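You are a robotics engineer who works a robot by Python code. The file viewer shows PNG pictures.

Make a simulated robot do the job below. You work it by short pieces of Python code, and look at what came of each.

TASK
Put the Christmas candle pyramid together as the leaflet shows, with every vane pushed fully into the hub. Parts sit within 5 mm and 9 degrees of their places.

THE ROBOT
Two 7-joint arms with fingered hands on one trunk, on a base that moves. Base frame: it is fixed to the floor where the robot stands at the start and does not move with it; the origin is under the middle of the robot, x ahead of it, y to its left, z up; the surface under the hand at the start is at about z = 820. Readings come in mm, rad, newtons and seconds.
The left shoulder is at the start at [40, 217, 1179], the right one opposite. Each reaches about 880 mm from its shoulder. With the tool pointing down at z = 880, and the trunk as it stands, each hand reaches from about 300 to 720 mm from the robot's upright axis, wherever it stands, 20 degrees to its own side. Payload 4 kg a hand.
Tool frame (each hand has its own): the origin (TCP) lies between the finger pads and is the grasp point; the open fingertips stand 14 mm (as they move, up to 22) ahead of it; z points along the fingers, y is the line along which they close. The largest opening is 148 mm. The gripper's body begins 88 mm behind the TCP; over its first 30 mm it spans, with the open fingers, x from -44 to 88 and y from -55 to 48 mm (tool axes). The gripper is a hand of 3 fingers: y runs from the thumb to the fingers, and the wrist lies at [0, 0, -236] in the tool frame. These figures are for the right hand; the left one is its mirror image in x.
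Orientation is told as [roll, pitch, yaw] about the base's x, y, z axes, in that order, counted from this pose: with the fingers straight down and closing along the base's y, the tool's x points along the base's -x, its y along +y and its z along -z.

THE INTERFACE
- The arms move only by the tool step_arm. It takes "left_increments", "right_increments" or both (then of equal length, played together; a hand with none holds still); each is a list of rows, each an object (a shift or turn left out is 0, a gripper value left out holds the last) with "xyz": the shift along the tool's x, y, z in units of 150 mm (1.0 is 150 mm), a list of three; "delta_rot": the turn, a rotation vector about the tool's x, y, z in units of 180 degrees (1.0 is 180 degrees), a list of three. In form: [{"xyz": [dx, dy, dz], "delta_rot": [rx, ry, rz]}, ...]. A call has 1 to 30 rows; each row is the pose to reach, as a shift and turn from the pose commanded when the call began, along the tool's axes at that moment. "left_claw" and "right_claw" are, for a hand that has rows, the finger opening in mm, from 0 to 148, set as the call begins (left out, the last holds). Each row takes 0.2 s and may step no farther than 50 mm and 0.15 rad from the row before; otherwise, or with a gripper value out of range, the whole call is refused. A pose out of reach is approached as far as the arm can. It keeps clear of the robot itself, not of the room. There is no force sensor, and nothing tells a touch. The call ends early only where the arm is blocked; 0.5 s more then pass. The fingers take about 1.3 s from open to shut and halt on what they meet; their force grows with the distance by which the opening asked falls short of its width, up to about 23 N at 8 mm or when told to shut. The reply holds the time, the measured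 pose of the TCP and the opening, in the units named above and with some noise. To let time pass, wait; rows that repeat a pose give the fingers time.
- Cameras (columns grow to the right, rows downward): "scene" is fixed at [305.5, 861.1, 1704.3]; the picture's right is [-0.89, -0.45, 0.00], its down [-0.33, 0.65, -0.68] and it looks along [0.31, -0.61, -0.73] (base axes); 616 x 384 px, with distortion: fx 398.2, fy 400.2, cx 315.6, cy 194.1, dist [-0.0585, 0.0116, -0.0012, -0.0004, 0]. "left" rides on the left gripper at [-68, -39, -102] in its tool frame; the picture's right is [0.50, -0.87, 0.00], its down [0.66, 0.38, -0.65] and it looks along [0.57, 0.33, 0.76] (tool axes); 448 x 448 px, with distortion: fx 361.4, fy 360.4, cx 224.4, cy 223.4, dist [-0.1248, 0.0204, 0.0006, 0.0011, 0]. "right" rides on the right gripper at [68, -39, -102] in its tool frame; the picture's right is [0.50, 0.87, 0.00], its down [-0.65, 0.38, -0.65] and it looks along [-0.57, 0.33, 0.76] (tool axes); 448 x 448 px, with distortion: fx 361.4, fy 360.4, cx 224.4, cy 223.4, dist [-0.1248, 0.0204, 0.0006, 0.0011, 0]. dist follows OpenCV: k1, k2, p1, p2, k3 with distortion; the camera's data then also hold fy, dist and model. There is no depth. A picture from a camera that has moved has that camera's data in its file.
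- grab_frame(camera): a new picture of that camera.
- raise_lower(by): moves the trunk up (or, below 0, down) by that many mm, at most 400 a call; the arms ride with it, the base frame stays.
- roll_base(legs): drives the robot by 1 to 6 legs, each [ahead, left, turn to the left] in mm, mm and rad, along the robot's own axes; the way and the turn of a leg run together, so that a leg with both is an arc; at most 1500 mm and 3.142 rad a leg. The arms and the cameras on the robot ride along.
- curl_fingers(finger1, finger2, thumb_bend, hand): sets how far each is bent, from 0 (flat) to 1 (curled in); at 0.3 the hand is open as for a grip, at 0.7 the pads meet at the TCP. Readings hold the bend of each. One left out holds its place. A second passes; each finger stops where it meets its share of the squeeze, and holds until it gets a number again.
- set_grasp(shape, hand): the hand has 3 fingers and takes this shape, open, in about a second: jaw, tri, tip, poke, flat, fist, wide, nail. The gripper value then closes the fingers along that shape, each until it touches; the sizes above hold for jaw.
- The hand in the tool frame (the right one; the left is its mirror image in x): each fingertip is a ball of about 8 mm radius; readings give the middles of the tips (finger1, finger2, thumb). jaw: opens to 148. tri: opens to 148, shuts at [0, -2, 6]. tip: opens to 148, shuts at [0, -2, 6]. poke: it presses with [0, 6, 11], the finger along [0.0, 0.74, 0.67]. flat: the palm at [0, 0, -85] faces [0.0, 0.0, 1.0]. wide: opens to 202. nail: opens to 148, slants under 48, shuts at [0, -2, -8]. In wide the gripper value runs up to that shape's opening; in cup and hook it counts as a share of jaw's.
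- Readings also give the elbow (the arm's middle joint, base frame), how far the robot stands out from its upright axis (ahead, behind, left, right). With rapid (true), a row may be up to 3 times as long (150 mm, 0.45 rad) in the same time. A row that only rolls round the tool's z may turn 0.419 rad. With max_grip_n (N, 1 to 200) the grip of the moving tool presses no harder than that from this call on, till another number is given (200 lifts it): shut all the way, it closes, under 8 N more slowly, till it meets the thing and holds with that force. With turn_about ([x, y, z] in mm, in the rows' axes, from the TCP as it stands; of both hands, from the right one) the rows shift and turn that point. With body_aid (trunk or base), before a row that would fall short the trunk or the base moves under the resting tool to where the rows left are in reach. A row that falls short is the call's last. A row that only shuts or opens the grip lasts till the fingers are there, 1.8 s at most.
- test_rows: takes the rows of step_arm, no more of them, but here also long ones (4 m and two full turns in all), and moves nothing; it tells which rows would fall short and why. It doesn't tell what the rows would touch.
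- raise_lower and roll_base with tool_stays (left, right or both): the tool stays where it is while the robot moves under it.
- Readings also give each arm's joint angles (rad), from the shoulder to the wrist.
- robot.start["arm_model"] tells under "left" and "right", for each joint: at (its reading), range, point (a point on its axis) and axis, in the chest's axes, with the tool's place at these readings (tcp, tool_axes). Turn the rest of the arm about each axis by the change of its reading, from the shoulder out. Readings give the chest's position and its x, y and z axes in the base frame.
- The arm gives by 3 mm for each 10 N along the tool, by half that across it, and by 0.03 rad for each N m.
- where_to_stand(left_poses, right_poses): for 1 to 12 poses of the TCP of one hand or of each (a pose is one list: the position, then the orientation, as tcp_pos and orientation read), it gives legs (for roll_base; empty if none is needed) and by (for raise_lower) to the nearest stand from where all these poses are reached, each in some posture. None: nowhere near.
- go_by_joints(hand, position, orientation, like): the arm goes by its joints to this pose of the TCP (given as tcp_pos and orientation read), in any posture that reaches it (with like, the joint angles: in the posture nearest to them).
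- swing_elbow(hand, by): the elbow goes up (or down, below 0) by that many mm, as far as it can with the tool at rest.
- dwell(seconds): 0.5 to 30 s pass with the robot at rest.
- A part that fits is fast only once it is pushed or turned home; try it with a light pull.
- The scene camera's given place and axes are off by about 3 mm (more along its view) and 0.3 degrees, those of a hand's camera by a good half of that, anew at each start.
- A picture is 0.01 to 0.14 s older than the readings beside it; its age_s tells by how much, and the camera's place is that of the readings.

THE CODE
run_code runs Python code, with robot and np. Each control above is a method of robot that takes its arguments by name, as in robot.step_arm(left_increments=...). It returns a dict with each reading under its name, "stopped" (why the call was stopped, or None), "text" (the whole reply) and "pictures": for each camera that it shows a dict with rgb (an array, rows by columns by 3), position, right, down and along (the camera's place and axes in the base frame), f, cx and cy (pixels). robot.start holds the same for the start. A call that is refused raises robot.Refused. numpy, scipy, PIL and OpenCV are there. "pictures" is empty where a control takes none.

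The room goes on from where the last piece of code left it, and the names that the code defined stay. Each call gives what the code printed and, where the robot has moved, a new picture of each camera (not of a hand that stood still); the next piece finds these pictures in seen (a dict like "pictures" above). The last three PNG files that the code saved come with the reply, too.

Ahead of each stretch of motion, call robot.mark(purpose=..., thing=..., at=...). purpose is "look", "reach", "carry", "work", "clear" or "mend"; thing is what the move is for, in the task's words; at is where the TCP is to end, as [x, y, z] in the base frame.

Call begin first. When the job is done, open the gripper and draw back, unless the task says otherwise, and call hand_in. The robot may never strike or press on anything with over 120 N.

Request:
begin()

```text
The code runs in /workdir/runs/start0.
time: 0.0
left_tcp_pos: [405.6, 201.2, 1055.1]
left_orientation: [0.0, 0.001, 0.002]
left_width: 147.8
left_shape: jaw
left_bend: [0.3, 0.3, 0.3]
left_fingertips: [[-71.7, 40.8, 6.2], [71.3, 41.5, 6.0], [0.4, -82.1, 5.8]]
left_joint angles: [1.758, 0.805, -1.408, 2.107, -2.077, 2.187, -1.002]
left_elbow: [307.8, 463.4, 1235.6]
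right_tcp_pos: [430.1, -139.6, 1100.7]
right_orientation: [0.0, 0.001, 0.0]
right_width: 148.1
right_shape: jaw
right_bend: [0.3, 0.3, 0.3]
right_fingertips: [[71.8, 40.9, 6.5], [-71.8, 40.9, 5.3], [0.6, -81.6, 5.8]]
right_joint angles: [1.799, 0.597, -1.34, 1.925, -2.115, 2.316, 2.11]
right_elbow: [345.9, -395.7, 1260.5]
trunk travel left (down, up): [-350.0, 156.0]
robot x, y, heading: [2.6, -0.3, -0.0]
stands out: [512.0, 276.0, 528.0, 466.0]
chest position: [5.3, 1.3, 1178.4]
chest axes: [[1.0, 0.0, -0.0044], [0.0, 1.0, -0.0003], [0.0044, 0.0003, 1.0]]
at 0 s; pictures: scene, right, left
```

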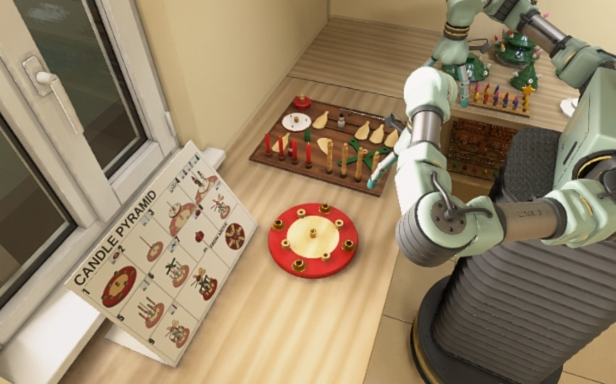

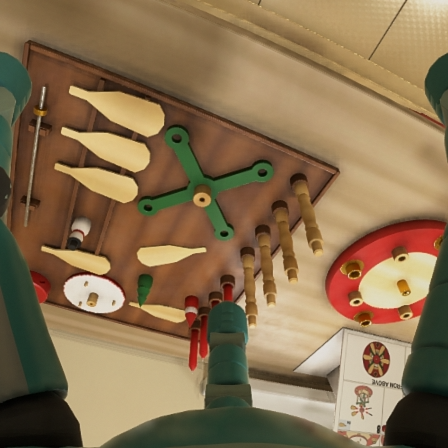

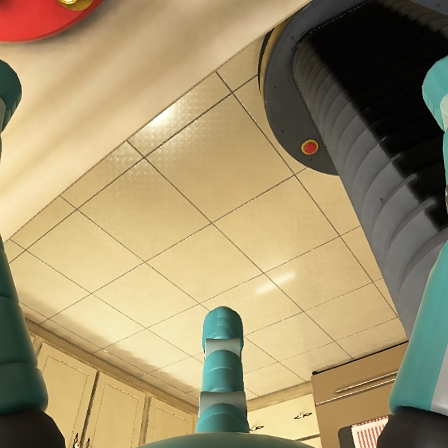

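```python
from PIL import Image
import cv2, json
print(robot.start.keys())
print(robot.start['text'] if 'text' in robot.start else '')
P=robot.start['pictures']
for k,v in P.items():
    print(k,{a:(b if a!='rgb' else b.shape) for a,b in v.items()})
def crop(img,box,s,name):
    x0,y0,x1,y1=box
    im=Image.fromarray(img[y0:y1,x0:x1]).resize(((x1-x0)*s,(y1-y0)*s),Image.LANCZOS)
    im.save(name)
crop(P['scene']['rgb'],(55,130,270,375),5,'a.png')
crop(P['scene']['rgb'],(235,85,415,290),6,'b.png')
crop(P['right']['rgb'],(0,0,448,448),3,'c.png')
print(robot.start['arm_model'])
```

```text
dict_keys(['stopped', 'text', 'time', 'left_tcp_pos', 'left_orientation', 'left_width', 'left_shape', 'left_bend', 'left_fingertips', 'left_joint angles', 'left_elbow', 'right_tcp_pos', 'right_orientation', 'right_width', 'right_shape', 'right_bend', 'right_fingertips', 'right_joint angles', 'right_elbow', 'trunk travel left (down, up)', 'robot x, y, heading', 'stands out', 'chest position', 'chest axes', 'pictures', 'arm_model'])
time: 0.0
left_tcp_pos: [405.6, 201.2, 1055.1]
left_orientation: [0.0, 0.001, 0.002]
left_width: 147.8
left_shape: jaw
left_bend: [0.3, 0.3, 0.3]
left_fingertips: [[-71.7, 40.8, 6.2], [71.3, 41.5, 6.0], [0.4, -82.1, 5.8]]
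left_joint angles: [1.758, 0.805, -1.408, 2.107, -2.077, 2.187, -1.002]
left_elbow: [307.8, 463.4, 1235.6]
right_tcp_pos: [430.1, -139.6, 1100.7]
right_orientation: [0.0, 0.001, 0.0]
right_width: 148.1
right_shape: jaw
right_bend: [0.3, 0.3, 0.3]
right_fingertips: [[71.8, 40.9, 6.5], [-71.8, 40.9, 5.3], [0.6, -81.6, 5.8]]
right_joint angles: [1.799, 0.597, -1.34, 1.925, -2.115, 2.316, 2.11]
right_elbow: [345.9, -395.7, 1260.5]
trunk travel left (down, up): [-350.0, 156.0]
robot x, y, heading: [2.6, -0.3, -0.0]
stands out: [512.0, 276.0, 528.0, 466.0]
chest position: [5.3, 1.3, 1178.4]
chest axes: [[1.0, 0.0, -0.0044], [0.0, 1.0, -0.0003], [0.0044, 0.0003, 1.0]]
scene {'position': array([ 305.5,  861.1, 1704.3]), 'right': array([-0.8926, -0.4509,  0.    ]), 'down': array([-0.3302,  0.6537, -0.6809]), 'along': array([ 0.307 , -0.6078, -0.7324]), 'f': 398.2, 'cx': 315.6, 'cy': 194.1, 'fy': 400.2, 'dist': array([-0.0585,  0.0116, -0.0012, -0.0004,  0.    ]), 'model': 'radial', 'age_s': 0.116, 'rgb': (384, 616, 3)}
right {'position': array([ 363.2, -178.3, 1201.7]), 'right': array([-5.004e-01,  8.658e-01,  2.000e-04]), 'down': array([0.6566, 0.3794, 0.6519]), 'along': array([ 0.5643,  0.3264, -0.7583]), 'f': 361.4, 'cx': 224.4, 'cy': 223.4, 'fy': 360.4, 'dist': array([-0.1248,  0.0204,  0.0006,  0.0011,  0.    ]), 'model': 'radial', 'age_s': 0.103, 'rgb': (448, 448, 3)}
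left {'position': array([ 472.4,  162.2, 1157.7]), 'right': array([-0.499 , -0.8666,  0.0021]), 'down': array([-0.6544,  0.3784,  0.6547]), 'along': array([-0.5682,  0.3252, -0.7559]), 'f': 361.4, 'cx': 224.4, 'cy': 223.4, 'fy': 360.4, 'dist': array([-0.1248,  0.0204,  0.0006,  0.0011,  0.    ]), 'model': 'radial', 'age_s': 0.089, 'rgb': (448, 448, 3)}
{'left': {'at': [1.7572, 0.8039, -1.40796, 2.10696, -2.07607, 2.1876, -1.00095], 'range': [[-1.15192, 2.96706], [-0.40143, 2.56563], [-2.56563, 2.56563], [0.03491, 2.51327], [-2.86234, 2.86234], [-2.86234, 2.86234], [-3.00197, 3.00197]], 'point': [[34.8, 146.0, 1.0], [34.8, 216.2, 1.0], [109.4, 295.1, 15.5], [303.7, 458.6, 58.0], [351.5, 381.7, 82.4], [394.1, 201.0, 117.4], [394.5, 201.0, 62.4]], 'axis': [[0.0, -1.0, -0.0003], [-0.1896, -0.0003, 0.9819], [-0.6813, -0.7201, -0.1318], [0.3018, -0.1122, -0.9468], [-0.2253, 0.9565, -0.1852], [0.4628, 0.7294, 0.5038], [-0.0076, -0.0001, 1.0]], 'slides': [False, False, False, False, False, False, False], 'tcp': [395.9, 201.0, -118.3], 'tool_axes': [[-1.0, -0.0007, -0.0076], [-0.0007, 1.0, 0.0001], [0.0076, 0.0001, -1.0]]}, 'right': {'at': [1.79856, 0.59673, -1.34059, 1.9258, -2.11482, 2.31623, 2.11045], 'range': [[-1.15192, 2.96706], [-0.40143, 2.56563], [-2.56563, 2.56563], [0.03491, 2.51327], [-2.86234, 2.86234], [-2.86234, 2.86234], [-3.00197, 3.00197]], 'point': [[34.8, -146.8, 0.9], [34.8, -216.9, 0.9], [123.0, -278.5, 21.8], [343.2, -398.0, 80.9], [386.1, -320.9, 113.0], [418.2, -141.4, 162.2], [418.6, -141.4, 107.2]], 'axis': [[0.0, -1.0, -0.0003], [0.2302, 0.0003, -0.9732], [0.805, -0.562, 0.1902], [-0.3489, -0.1891, 0.9179], [0.1702, 0.9504, 0.2605], [-0.4414, 0.7432, -0.5029], [0.0075, 0.0008, -1.0]], 'slides': [False, False, False, False, False, False, False], 'tcp':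 [420.0, -141.2, -73.5], 'tool_axes': [[-1.0, -0.0002, -0.0075], [-0.0002, 1.0, 0.0008], [0.0075, 0.0008, -1.0]]}}
at 0 s; pictures: a.png, b.png, c.png
```

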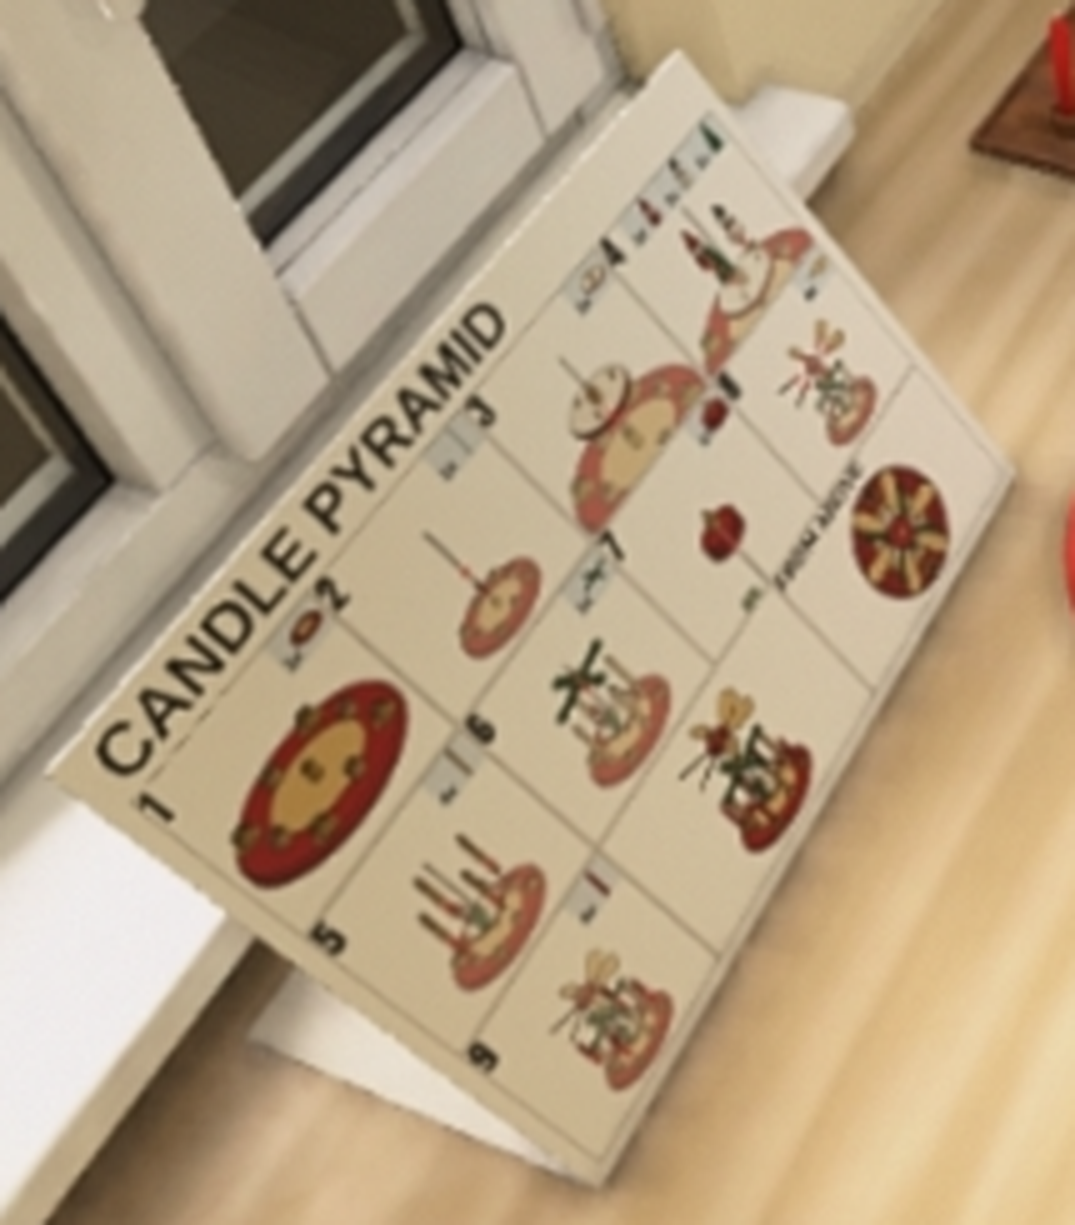

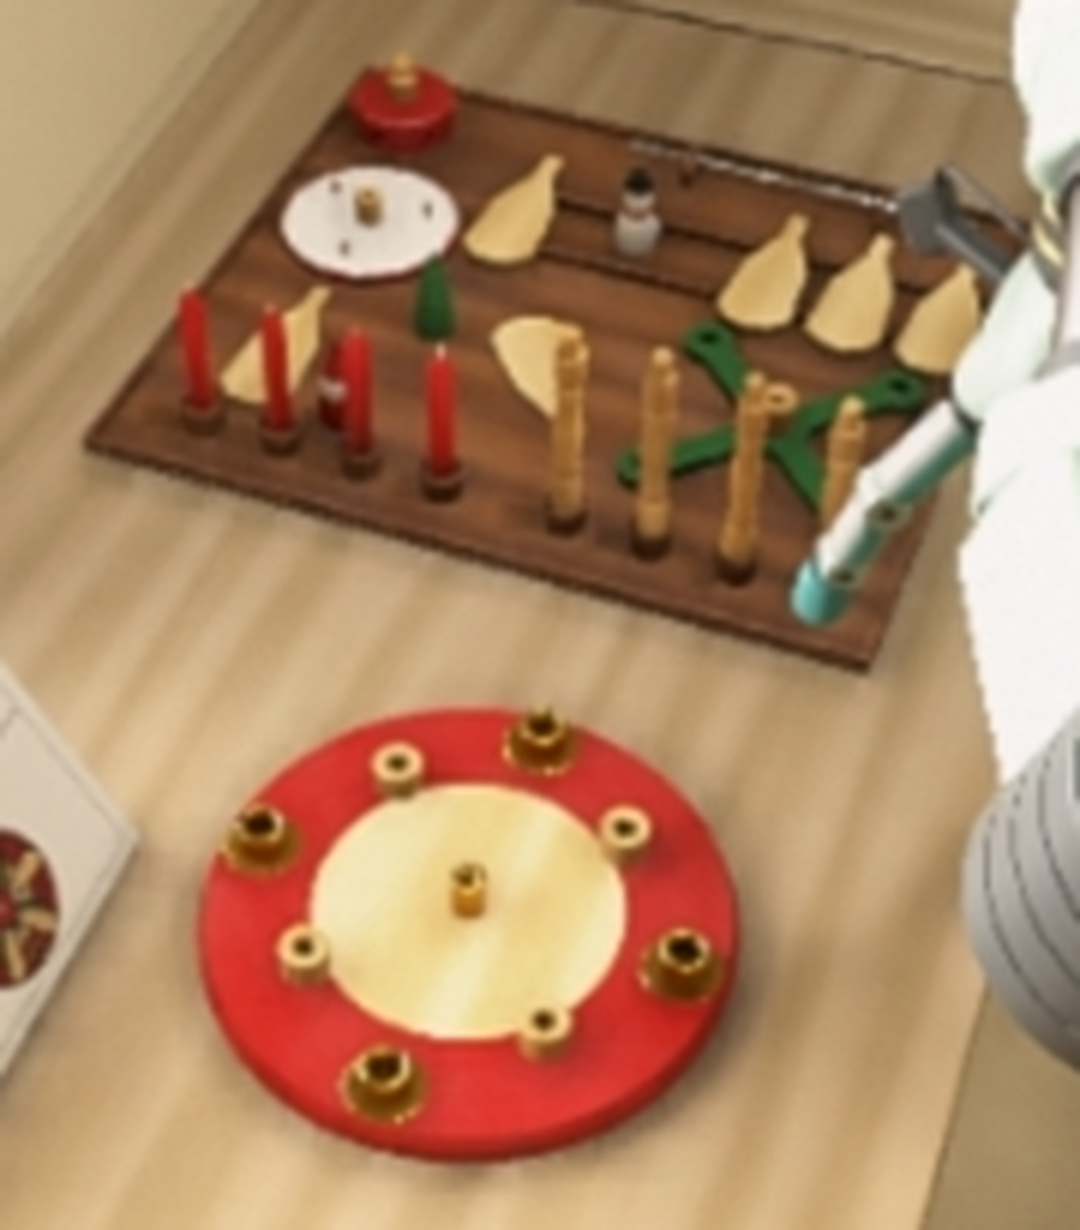

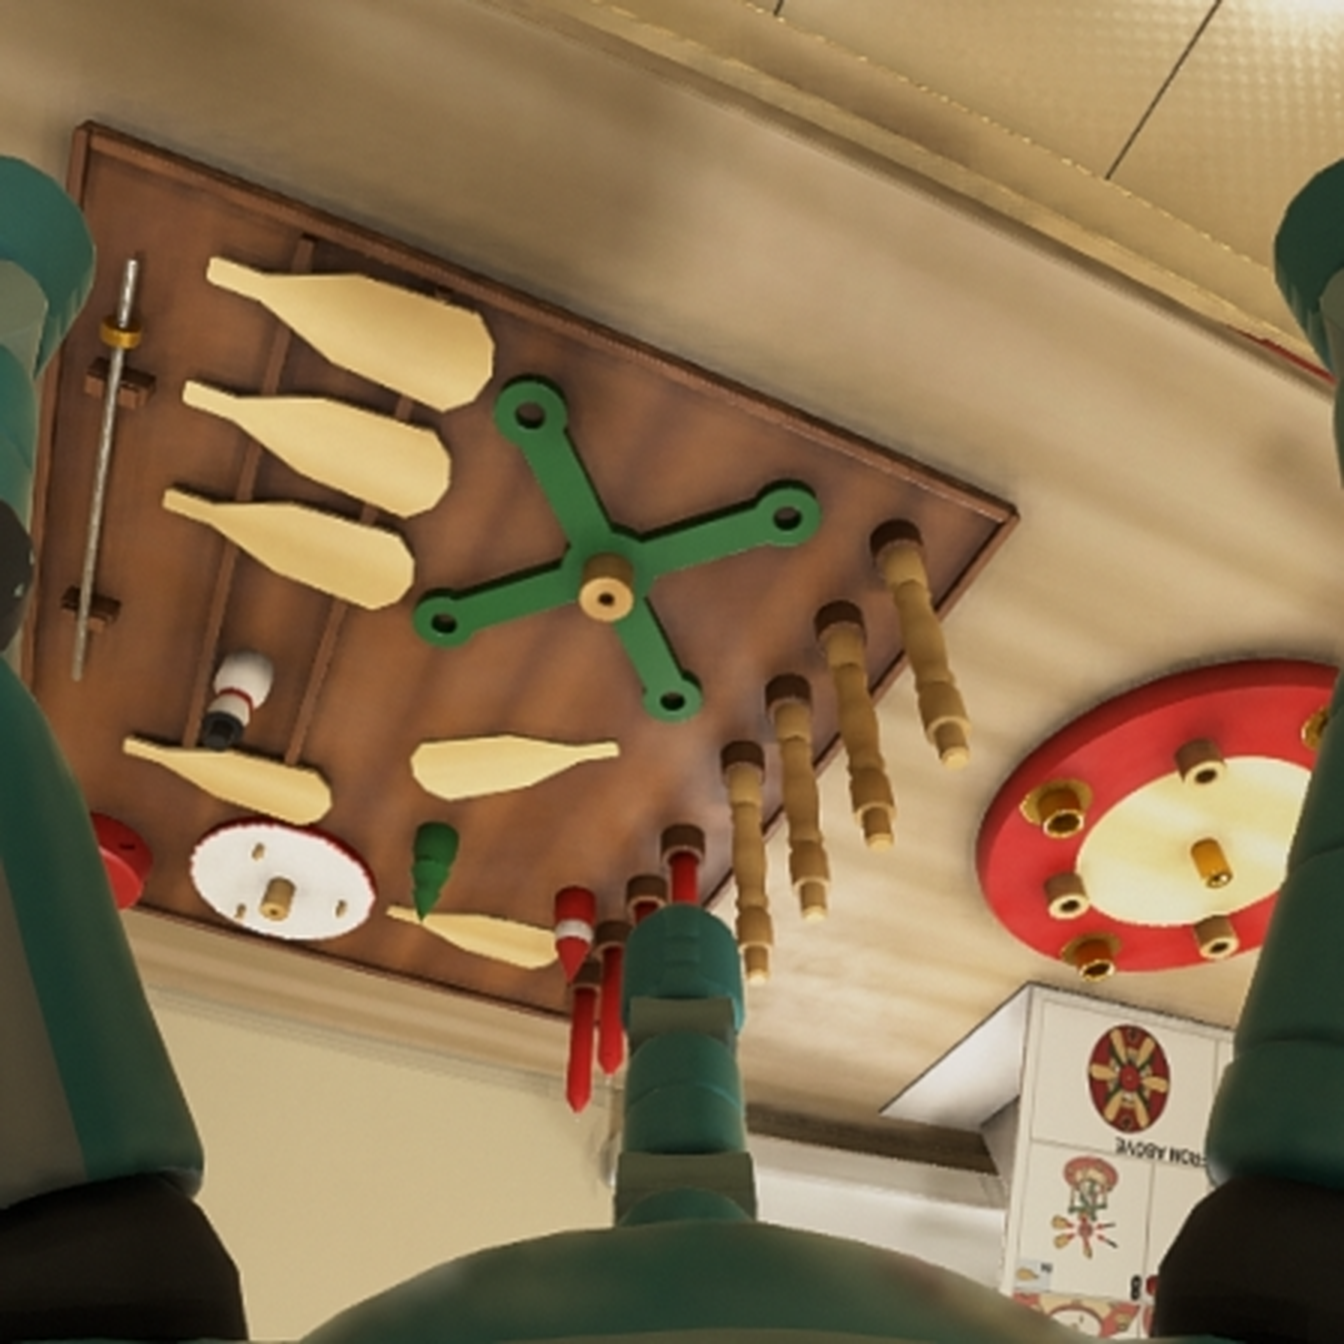

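```python
from scipy.spatial.transform import Rotation as Rot
from scipy.optimize import least_squares
from PIL import ImageDraw
np.set_printoptions(precision=2,suppress=True,linewidth=160)
def KD(c):
    return np.array([[c['f'],0,c['cx']],[0,c['fy'],c['cy']],[0,0,1.]]),np.array(c['dist'],float)
def CR(c):
    M=np.array([c['right'],c['down'],c['along']],float)
    u,s,vt=np.linalg.svd(M); return u@vt
def proj(c,X):
    X=np.atleast_2d(np.array(X,float)); Xc=(X-c['position'])@CR(c).T
    x=Xc[:,0]/Xc[:,2]; y=Xc[:,1]/Xc[:,2]; k1,k2,p1,p2,k3=c['dist']; r2=x*x+y*y
    rad=1+k1*r2+k2*r2*r2+k3*r2**3
    xd=x*rad+2*p1*x*y+p2*(r2+2*x*x); yd=y*rad+p1*(r2+2*y*y)+2*p2*x*y
    o=np.c_[c['f']*xd+c['cx'],c['fy']*yd+c['cy']]
    return o if len(o)>1 else o[0]
def ray(c,uv):
    K,D=KD(c)
    p=cv2.undistortPointsIter(np.array([[uv]],float),K,D,None,None,(3,50,1e-9))[0,0]
    d=CR(c).T@np.array([p[0],p[1],1.]); return d/np.linalg.norm(d)
def onz(c,uv,z):
    d=ray(c,uv); return c['position']+d*(z-c['position'][2])/d[2]
def tri(*obs):
    A=np.zeros((3,3));b=np.zeros(3)
    for c,uv in obs:
        d=ray(c,uv);M=np.eye(3)-np.outer(d,d);A+=M;b+=M@c['position']
    X=np.linalg.solve(A,b)
    return X,[np.round(proj(c,X)-np.array(uv),1).tolist() for c,uv in obs]
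def grab(cam,n=1):
    ims=[];cs=[]
    for i in range(n):
        r=robot.grab_frame(camera=cam); c=r['pictures'][cam]; ims.append(c['rgb'].astype(float)); cs.append(c)
    c=dict(cs[-1]); c['rgb']=np.clip(np.mean(ims,0)+.5,0,255).astype(np.uint8)
    for k in ['position','right','down','along']: c[k]=np.mean([q[k] for q in cs],0)
    c['all']=cs; c['r']=r
    return c
def zoom(c,box,s,name,pts=None,grid=True,gamma=1.0,lines=None):
    img=c['rgb'] if isinstance(c,dict) else c
    x0,y0,x1,y1=[int(v) for v in box]
    x0=max(x0,0);y0=max(y0,0);x1=min(x1,img.shape[1]);y1=min(y1,img.shape[0])
    sub=img[y0:y1,x0:x1]
    if gamma!=1: sub=(255*(sub/255.)**gamma).astype(np.uint8)
    im=Image.fromarray(sub).resize(((x1-x0)*s,(y1-y0)*s),Image.BICUBIC)
    d=ImageDraw.Draw(im)
    f=lambda u,v:((u-x0+.5)*s,(v-y0+.5)*s)
    if grid:
        st=10 if s>=5 else 20
        for u in range((x0//st+1)*st,x1,st):
            a=f(u,0)[0]; d.line([a,0,a,8],fill=(0,255,255)); d.text((a+2,8),str(u),fill=(0,255,255))
        for v in range((y0//st+1)*st,y1,st):
            a=f(0,v)[1]; d.line([0,a,8,a],fill=(0,255,255)); d.text((10,a-5),str(v),fill=(0,255,255))
    if pts is not None:
        for p in np.atleast_2d(pts):
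            a,b=f(*p); d.line([a-4,b,a+4,b],fill=(0,255,255)); d.line([a,b-4,a,b+4],fill=(0,255,255))
    if lines is not None:
        for L in lines:
            d.line([f(*p) for p in L],fill=(0,255,255))
    if name: im.save(name)
    return im
S0=grab('scene',8); R0=grab('right',8)
print([c['position'] for c in R0['all']]); print([c['along']*1000 for c in R0['all']])
print(R0['r']['text'])
zoom(S0,(240,85,410,205),8,'a.png'); zoom(S0,(260,195,365,285),10,'b.png'); zoom(R0,(0,30,448,390),4,'c.png')
```

```text
[array([ 363.2, -178.3, 1201.7]), array([ 363.2, -178.3, 1201.7]), array([ 363.2, -178.3, 1201.7]), array([ 363.2, -178.3, 1201.7]), array([ 363.2, -178.3, 1201.7]), array([ 363.2, -178.3, 1201.7]), array([ 363.2, -178.3, 1201.7]), array([ 363.2, -178.3, 1201.7])]
[array([ 564.3,  326.4, -758.3]), array([ 564.3,  326.4, -758.3]), array([ 564.3,  326.4, -758.3]), array([ 564.3,  326.4, -758.3]), array([ 564.3,  326.4, -758.3]), array([ 564.3,  326.4, -758.3]), array([ 564.3,  326.4, -758.3]), array([ 564.3,  326.4, -758.3])]
taken
at 0 s; pictures: a.png, b.png, c.png
```

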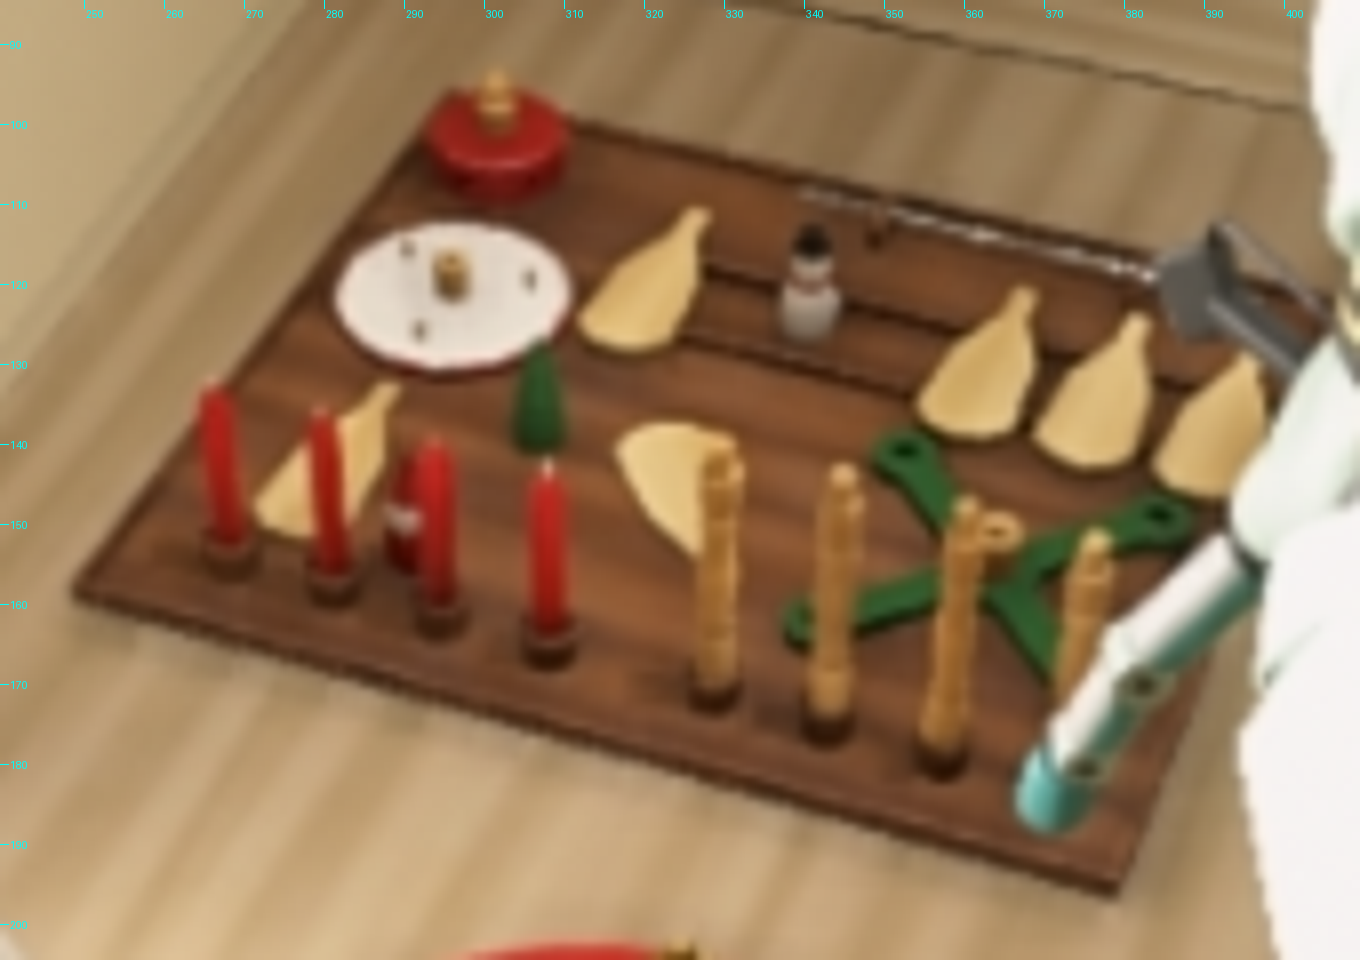

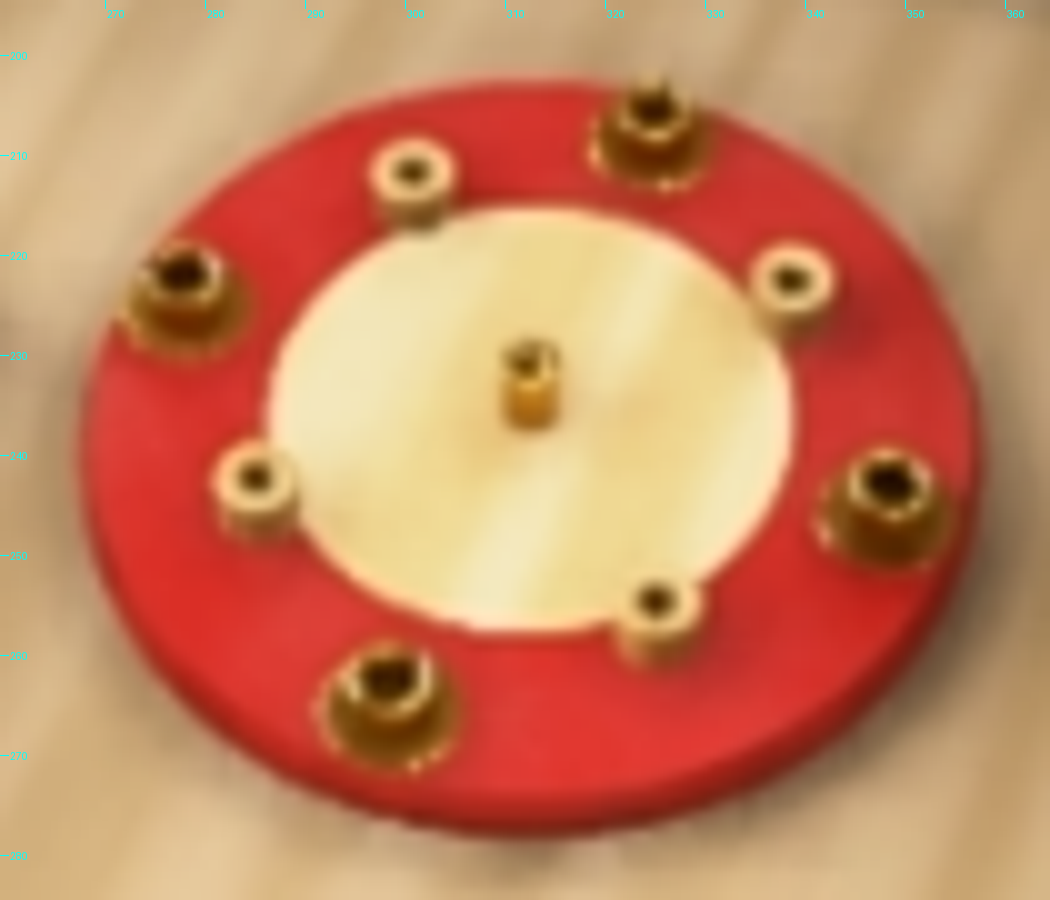

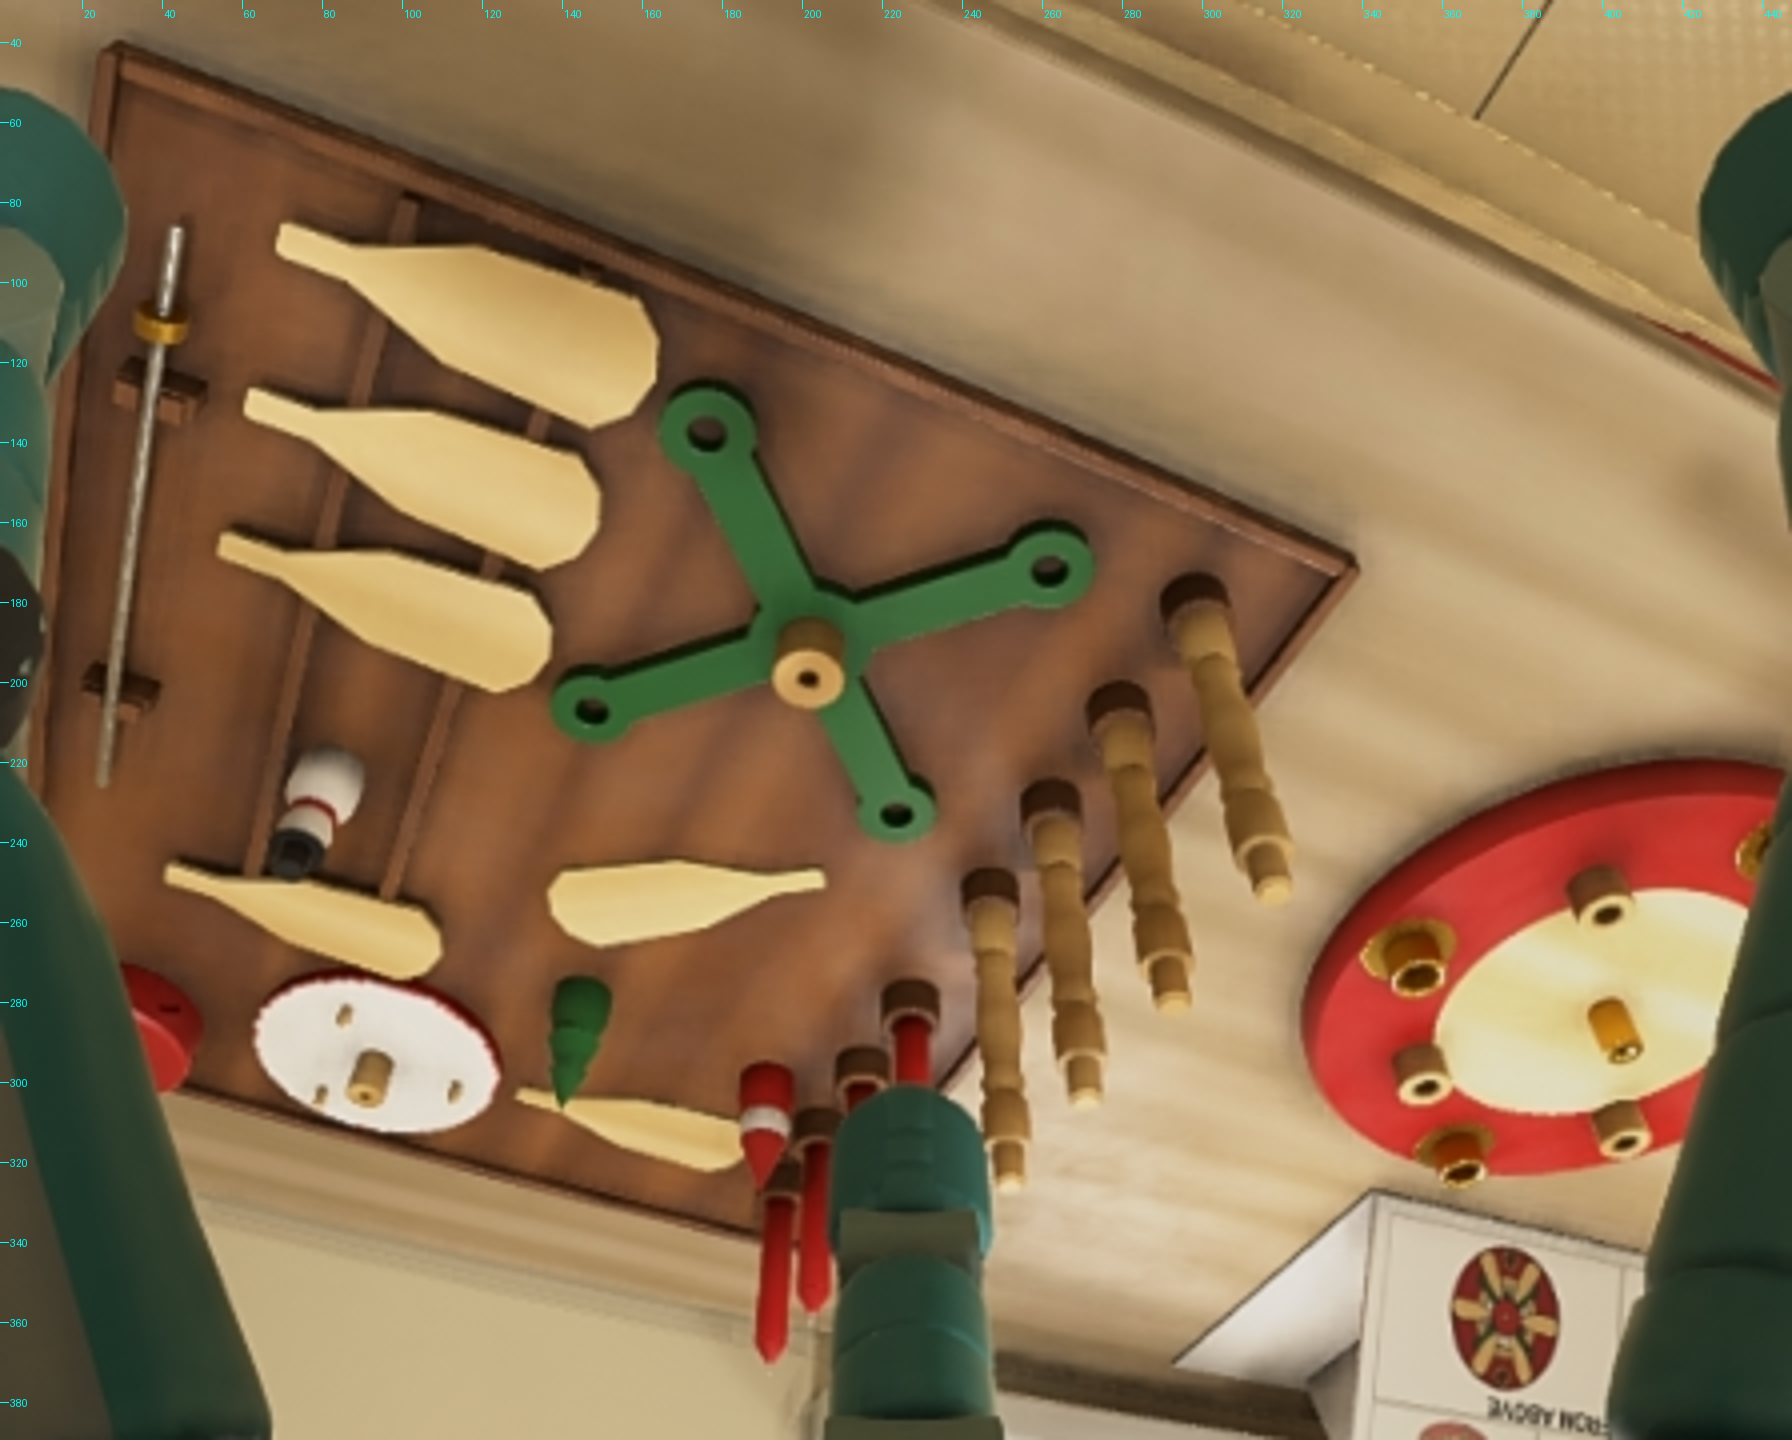

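```python
def zs(x,y,x0,y0,s): return (x/s+x0-.5,y/s+y0-.5)
A=lambda x,y:zs(x,y,240,85,8); B=lambda x,y:zs(x,y,260,195,10); C=lambda x,y:zs(x,y,0,30,4)
F0={
'bearing':(B(530,360),C(1625,1048)),
'ps_a':(B(790,280),C(1607,913)),
'ps_b':(B(412,171),C(1425,1086)),
'ps_c':(B(255,478),C(1626,1141)),
'cs_a':(B(654,107),C(1418,977)),
'cs_b':(B(183,272),C(1463,1171)),
'traycorner':(A(1117,888),C(1355,567)),
'crossboss':(A(997,531),C(808,679)),
'crossh1':(A(905,449),C(592,711)),
'crossh2':(A(1160,515),C(706,433)),
'post1':(A(1097,540),C(1273,889)),
'post2':(A(967,505),C(1174,1000)),
'post3':(A(843,472),C(1086,1098)),
'post4':(A(722,442),C(1010,1183)),
'disc':(A(450,261),C(366,1096)),
'peg1':(A(530,272),C(342,1020)),
'peg2':(A(407,243),C(319,1100)),
'peg3':(A(419,324),C(454,1097)),
'snow':(A(813,236),C(291,860)),
'tree':(A(541,335),C(562,1108)),
'cand4':(A(213,378),C(769,1362)),
'cand3':(A(320,405),C(815,1312)),
'shaftend':(A(803,192),C(102,785)),
'v4tip':(A(699,210),C(167,876)),
'v3tip':(A(1024,290),C(220,545)),
'v2tip':(A(1139,315),C(246,402)),
'v6tip':(A(390,385),C(518,1095)),
}
X0={}
for k,(a,b) in F0.items():
    X,e=tri((S0,a),(R0,b)); X0[k]=X; print(k,X,e)
for n,p in [('cs_c',B(888,483)),('cs_d',B(388,678)),('ps_d',B(656,601))]:
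    print(n,onz(S0,p,858))
# leaflet corners
L=lambda x,y:zs(x,y,55,130,5)
print(tri((S0,L(1015,470)),(R0,C(1372,1192))))
print(onz(S0,L(600,1188),822))
src=np.float32([L(45,770),L(678,48),L(1015,470),L(600,1188)])
dst=np.float32([[0,0],[1400,0],[1400,1000],[0,1000]])
H=cv2.getPerspectiveTransform(src,dst)
Image.fromarray(cv2.warpPerspective(S0['rgb'],H,(1400,1000),flags=cv2.INTER_LANCZOS4)).save('a.png')
```

```text
bearing [602.63 284.11 860.2 ] [[1.2, 1.1], [-1.7, 2.2]]
ps_a [555.01 223.   854.38] [[0.9, 0.7], [-1.4, 1.7]]
ps_b [664.26 236.53 854.39] [[1.1, 1.2], [-1.7, 2.2]]
ps_c [651.77 346.54 852.97] [[1.2, 1.2], [-1.6, 2.1]]
cs_a [614.65 184.94 855.52] [[0.9, 0.9], [-1.5, 2.0]]
cs_b [702.55 296.74 853.84] [[1.2, 1.5], [-1.8, 2.4]]
traycorner [497.62  58.15 832.95] [[0.4, 0.3], [-0.7, 0.9]]
crossboss [601.02 -74.23 861.95] [[0.7, 0.8], [-1.7, 2.3]]
crossh1 [ 660.06 -122.86  844.61] [[0.8, 1.2], [-2.2, 3.0]]
crossh2 [ 550.94 -132.65  845.82] [[0.6, 0.6], [-1.5, 2.2]]
post1 [533.42  21.96 959.28] [[0.7, 0.7], [-1.8, 2.4]]
post2 [580.34  26.68 959.04] [[1.0, 1.2], [-2.5, 3.5]]
post3 [626.9   31.09 959.13] [[1.0, 1.4], [-2.5, 3.6]]
post4 [673.26  35.89 958.99] [[0.9, 1.5], [-2.4, 3.4]]
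disc [ 882.82 -131.83  858.14] [[0.6, 1.8], [-2.7, 3.2]]
peg1 [ 853.91 -152.58  848.03] [[0.7, 1.8], [-2.8, 3.4]]
peg2 [ 913.7  -147.27  847.13] [[0.7, 1.9], [-2.8, 3.3]]
peg3 [879.6  -97.86 847.71] [[0.8, 1.9], [-2.7, 3.3]]
snow [ 735.45 -191.07  882.29] [[0.7, 1.6], [-3.0, 3.5]]
tree [804.74 -70.05 888.29] [[0.7, 1.6], [-2.4, 3.1]]
cand4 [882.36  54.59 923.57] [[0.9, 2.3], [-2.7, 4.0]]
cand3 [835.54  51.13 924.14] [[1.1, 2.5], [-3.1, 4.5]]
shaftend [ 770.03 -259.83  850.89] [[0.6, 1.5], [-3.0, 3.2]]
v4tip [ 808.85 -231.33  846.39] [[0.6, 1.6], [-2.9, 3.2]]
v3tip [ 655.2  -244.53  847.01] [[0.7, 1.1], [-2.5, 3.1]]
v2tip [ 602.81 -248.36  849.63] [[0.7, 1.0], [-2.3, 3.0]]
v6tip [880.14 -71.13 834.59] [[0.7, 1.5], [-2.1, 2.7]]
cs_c [506.15 274.5  858.  ]
cs_d [594.13 385.96 858.  ]
ps_d [544.19 334.85 858.  ]
(array([764.11, 309.15, 824.93]), [[1.1, 1.4], [-1.6, 2.2]])
[718.7  727.06 822.  ]
at 0 s; pictures: a.png
```

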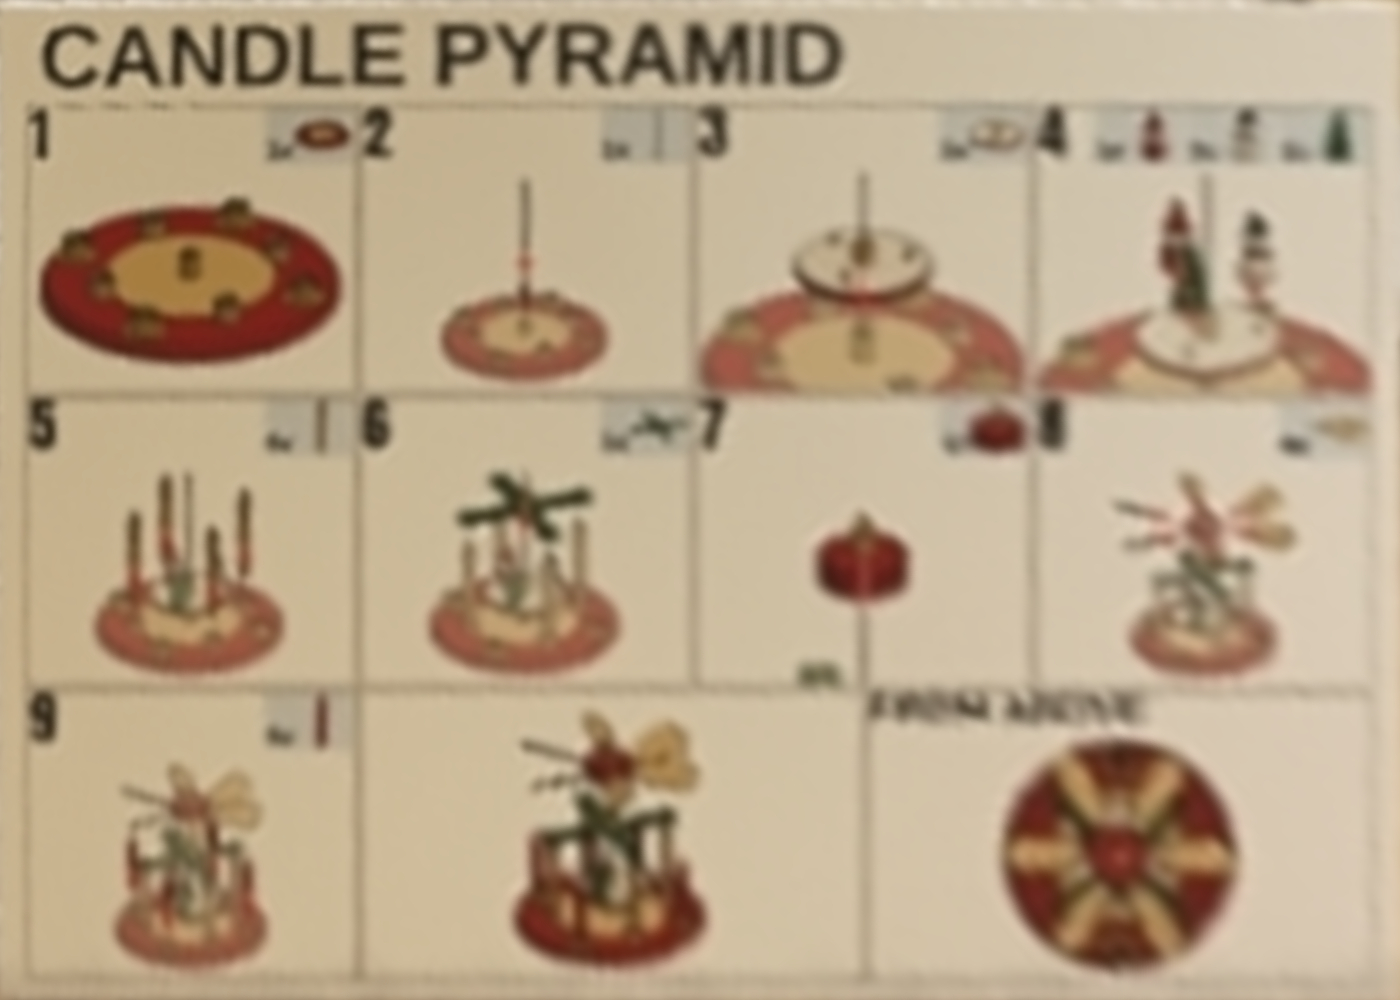

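```python
zoom(S0,(200,0,616,384),3,'a.png')
L0=grab('left',4); zoom(L0,(0,0,448,448),2,'b.png')
for p in [(368,383),(385,305),(400,240),(290,75),(400,98),(328,20),(225,155),(450,107),(555,128)]:
    print(p,onz(S0,p,822))
for p in [A(73,592),A(1117,888),A(452,90)]: print('tray',onz(S0,p,833))
print(onz(R0,C(112,42),833))
print('hub',onz(S0,A(497,125),860))
print(robot.where_to_stand(right_poses=[[920,-225,850,0,0,0],[603,284,1100,0,0,0],[533,22,950,0,0,0]]))
```

```text
(368, 383) [329.93 565.65 822.  ]
(385, 305) [361.07 378.66 822.  ]
(400, 240) [391.49 177.29 822.  ]
(290, 75) [1078.41 -430.19  822.  ]
(400, 98) [ 610.58 -477.25  822.  ]
(328, 20) [1168.47 -989.68  822.  ]
(225, 155) [1025.25  107.09  822.  ]
(450, 107) [ 419.6  -508.31  822.  ]
(555, 128) [  39.52 -560.17  822.  ]
tray [936.92  95.76 833.  ]
tray [499.02  57.71 833.  ]
tray [ 972.83 -291.11  833.  ]
[ 527.56 -307.91  833.  ]
hub [ 919.61 -239.53  860.  ]
{'stopped': None, 'text': 'legs: [[150.0, -150.0, 0.0], [0.0, 0.0, 1.047]]\nby: 0.0', 'legs': [[150.0, -150.0, 0.0], [0.0, 0.0, 1.047]], 'by': 0.0, 'pictures': {}}
at 0 s; pictures: scene, a.png, b.png
```

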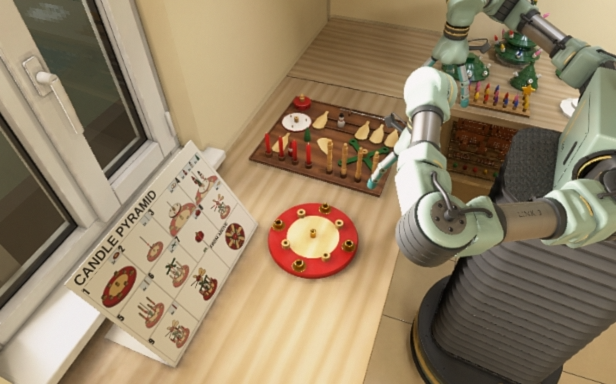

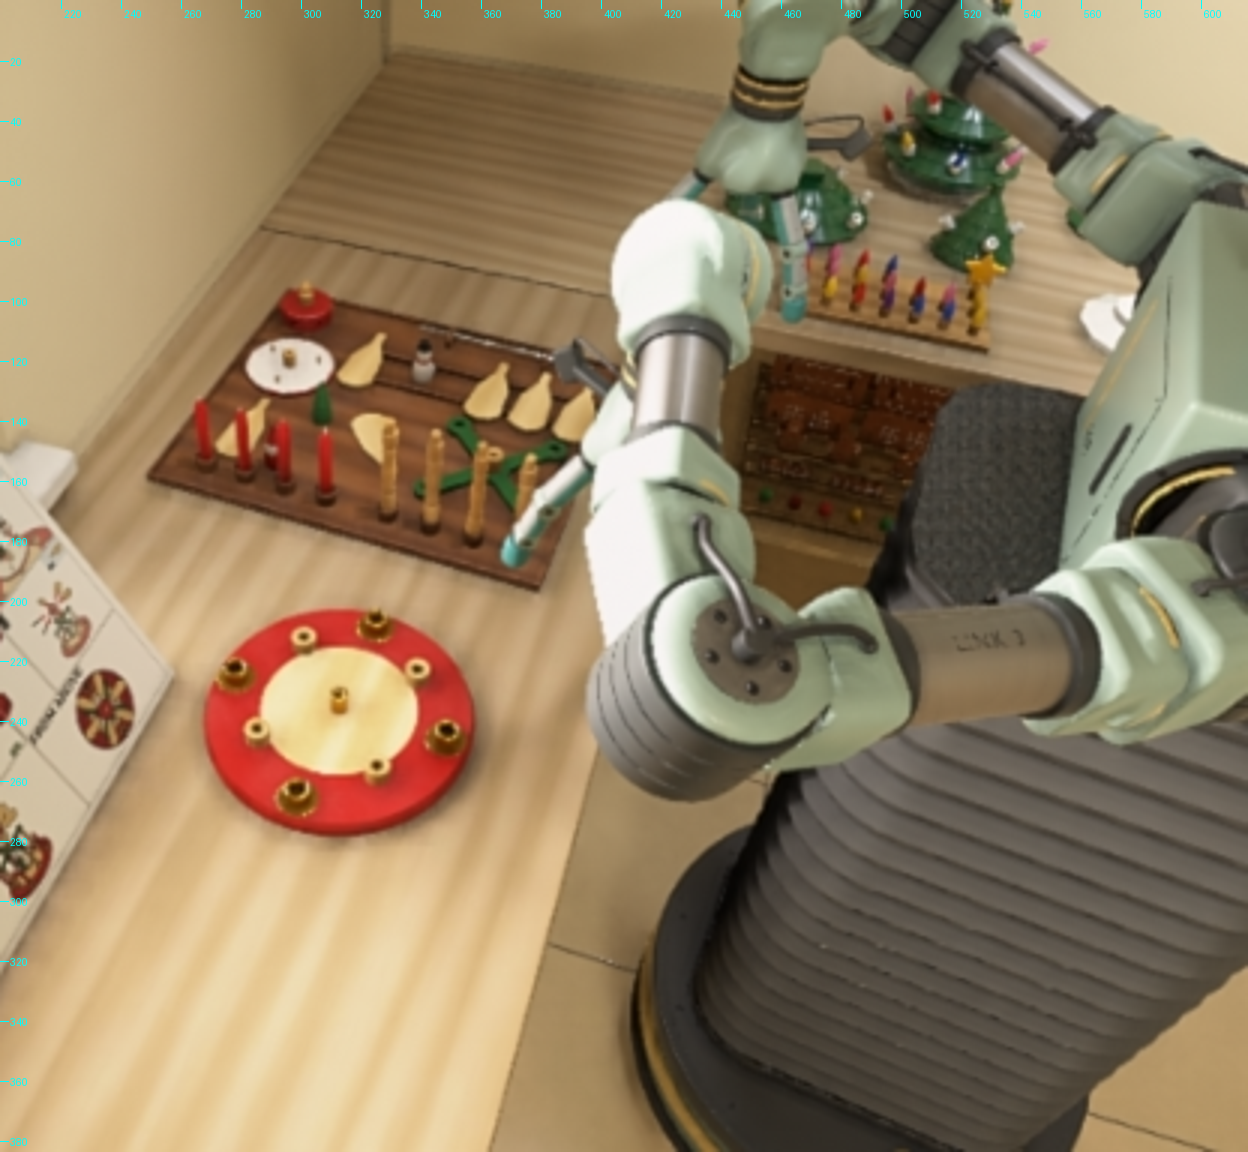

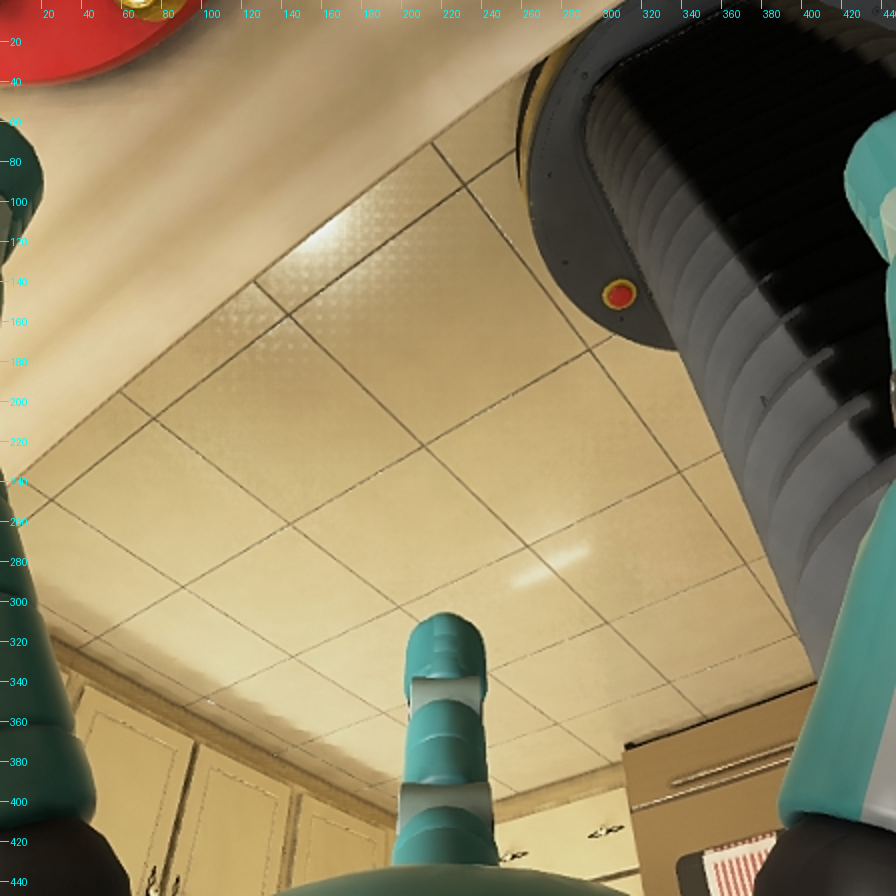

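```python
R_0=np.diag([-1.,1,-1])
def o2R(o): return Rot.from_euler('xyz',o).as_matrix()@R_0
def R2o(R): return Rot.from_matrix(R@R_0.T).as_euler('xyz')
AM=robot.start['arm_model']
def fk(h,q,full=False):
    m=AM[h]; R=np.eye(3); t=np.zeros(3); pts=[];axs=[]
    for i in range(7):
        a=np.array(m['axis'][i]);a=a/np.linalg.norm(a);p=np.array(m['point'][i])
        pts.append(R@p+t);axs.append(R@a)
        Ri=Rot.from_rotvec(a*(q[i]-m['at'][i])).as_matrix()
        t=R@(p-Ri@p)+t; R=R@Ri
    P=R@np.array(m['tcp'])+t; T=R@np.array(m['tool_axes']).T
    return (P,T,np.array(pts),np.array(axs)) if full else (P,T)
def chest(st):
    x,y,hd,z=st
    return np.array([x,y,z]),Rot.from_euler('z',hd).as_matrix()
def ik(h,P,T,st,q0,it=80):
    c,Rc=chest(st); P=Rc.T@(np.array(P)-c); T=Rc.T@T
    lo,hi=np.array(AM[h]['range']).T; q=np.clip(np.array(q0,float),lo+.03,hi-.03)
    for k in range(it):
        p,R,pts,axs=fk(h,q,True)
        e=np.r_[(P-p)/300,Rot.from_matrix(T@R.T).as_rotvec()]
        if np.linalg.norm(e)<1e-3: break
        J=np.r_[np.cross(axs,p-pts).T/300,axs.T]
        w=np.ones(7)
        for _ in range(3):
            Jw=J*w; dq=w*(Jw.T@np.linalg.solve(Jw@Jw.T+2e-3*np.eye(6),e))
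            bad=((q<=lo+.031)&(dq<0))|((q>=hi-.031)&(dq>0))
            if not bad.any(): break
            w[bad]=0
        dq*=min(1,.3/max(abs(dq).max(),1e-9)); q=np.clip(q+dq,lo+.03,hi-.03)
    return q,np.linalg.norm(e[:3])*300,np.linalg.norm(e[3:])
st=robot.start
for h in ['left','right']:
    p,T=fk(h,st[h+'_joint angles']); print(np.array(st['chest axes']).T@p+st['chest position'],st[h+'_tcp_pos'])
    print(o2R(st[h+'_orientation']))
a=onz(R0,C(177,228),849);b=onz(R0,C(102,785),849);print('shaft',a,b,np.linalg.norm(a-b),onz(R0,C(161,325),849))
print('v1',onz(R0,C(280,240),846),onz(R0,C(657,362),846))
print('drawer',[onz(S0,p,z) for p in [(447,165),(495,178),(450,120)] for z in (700,600)])
print('edge',[onz(R0,p,822) for p in [(205,0),(330,70),(430,140)]],[onz(L0,p,822) for p in [(10,240),(125,141),(216,71),(295,2)]])
```

```text
[ 401.09  202.62 1058.58] [405.6, 201.2, 1055.1]
[[-1. -0. -0.]
 [-0.  1. -0.]
 [ 0.  0. -1.]]
[ 425.29 -139.94 1103.49] [430.1, -139.6, 1100.7]
[[-1.  0. -0.]
 [ 0.  1.  0.]
 [ 0.  0. -1.]]
shaft [ 558.63 -276.19  849.  ] [ 763.8  -257.44  849.  ] 206.01986265115644 [ 587.08 -273.76  849.  ]
v1 [ 550.83 -251.79  846.  ] [ 535.15 -152.67  846.  ]
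drawer [array([ 356.34, -323.75,  700.  ]), array([ 361.4 , -441.73,  600.  ]), array([ 181.9 , -335.63,  700.  ]), array([ 169.59, -454.79,  600.  ]), array([ 412.9 , -604.16,  700.  ]), array([ 423.59, -750.06,  600.  ])]
edge [array([ 415.75, -168.96,  822.  ]), array([408.14, -25.51, 822.  ]), array([407.14, 132.64, 822.  ])] [array([338.8 , 570.75, 822.  ]), array([370.38, 339.44, 822.  ]), array([384.3 , 221.04, 822.  ]), array([402.5 , 134.05, 822.  ])]
at 0 s; pictures: none, as the robot has not moved
```

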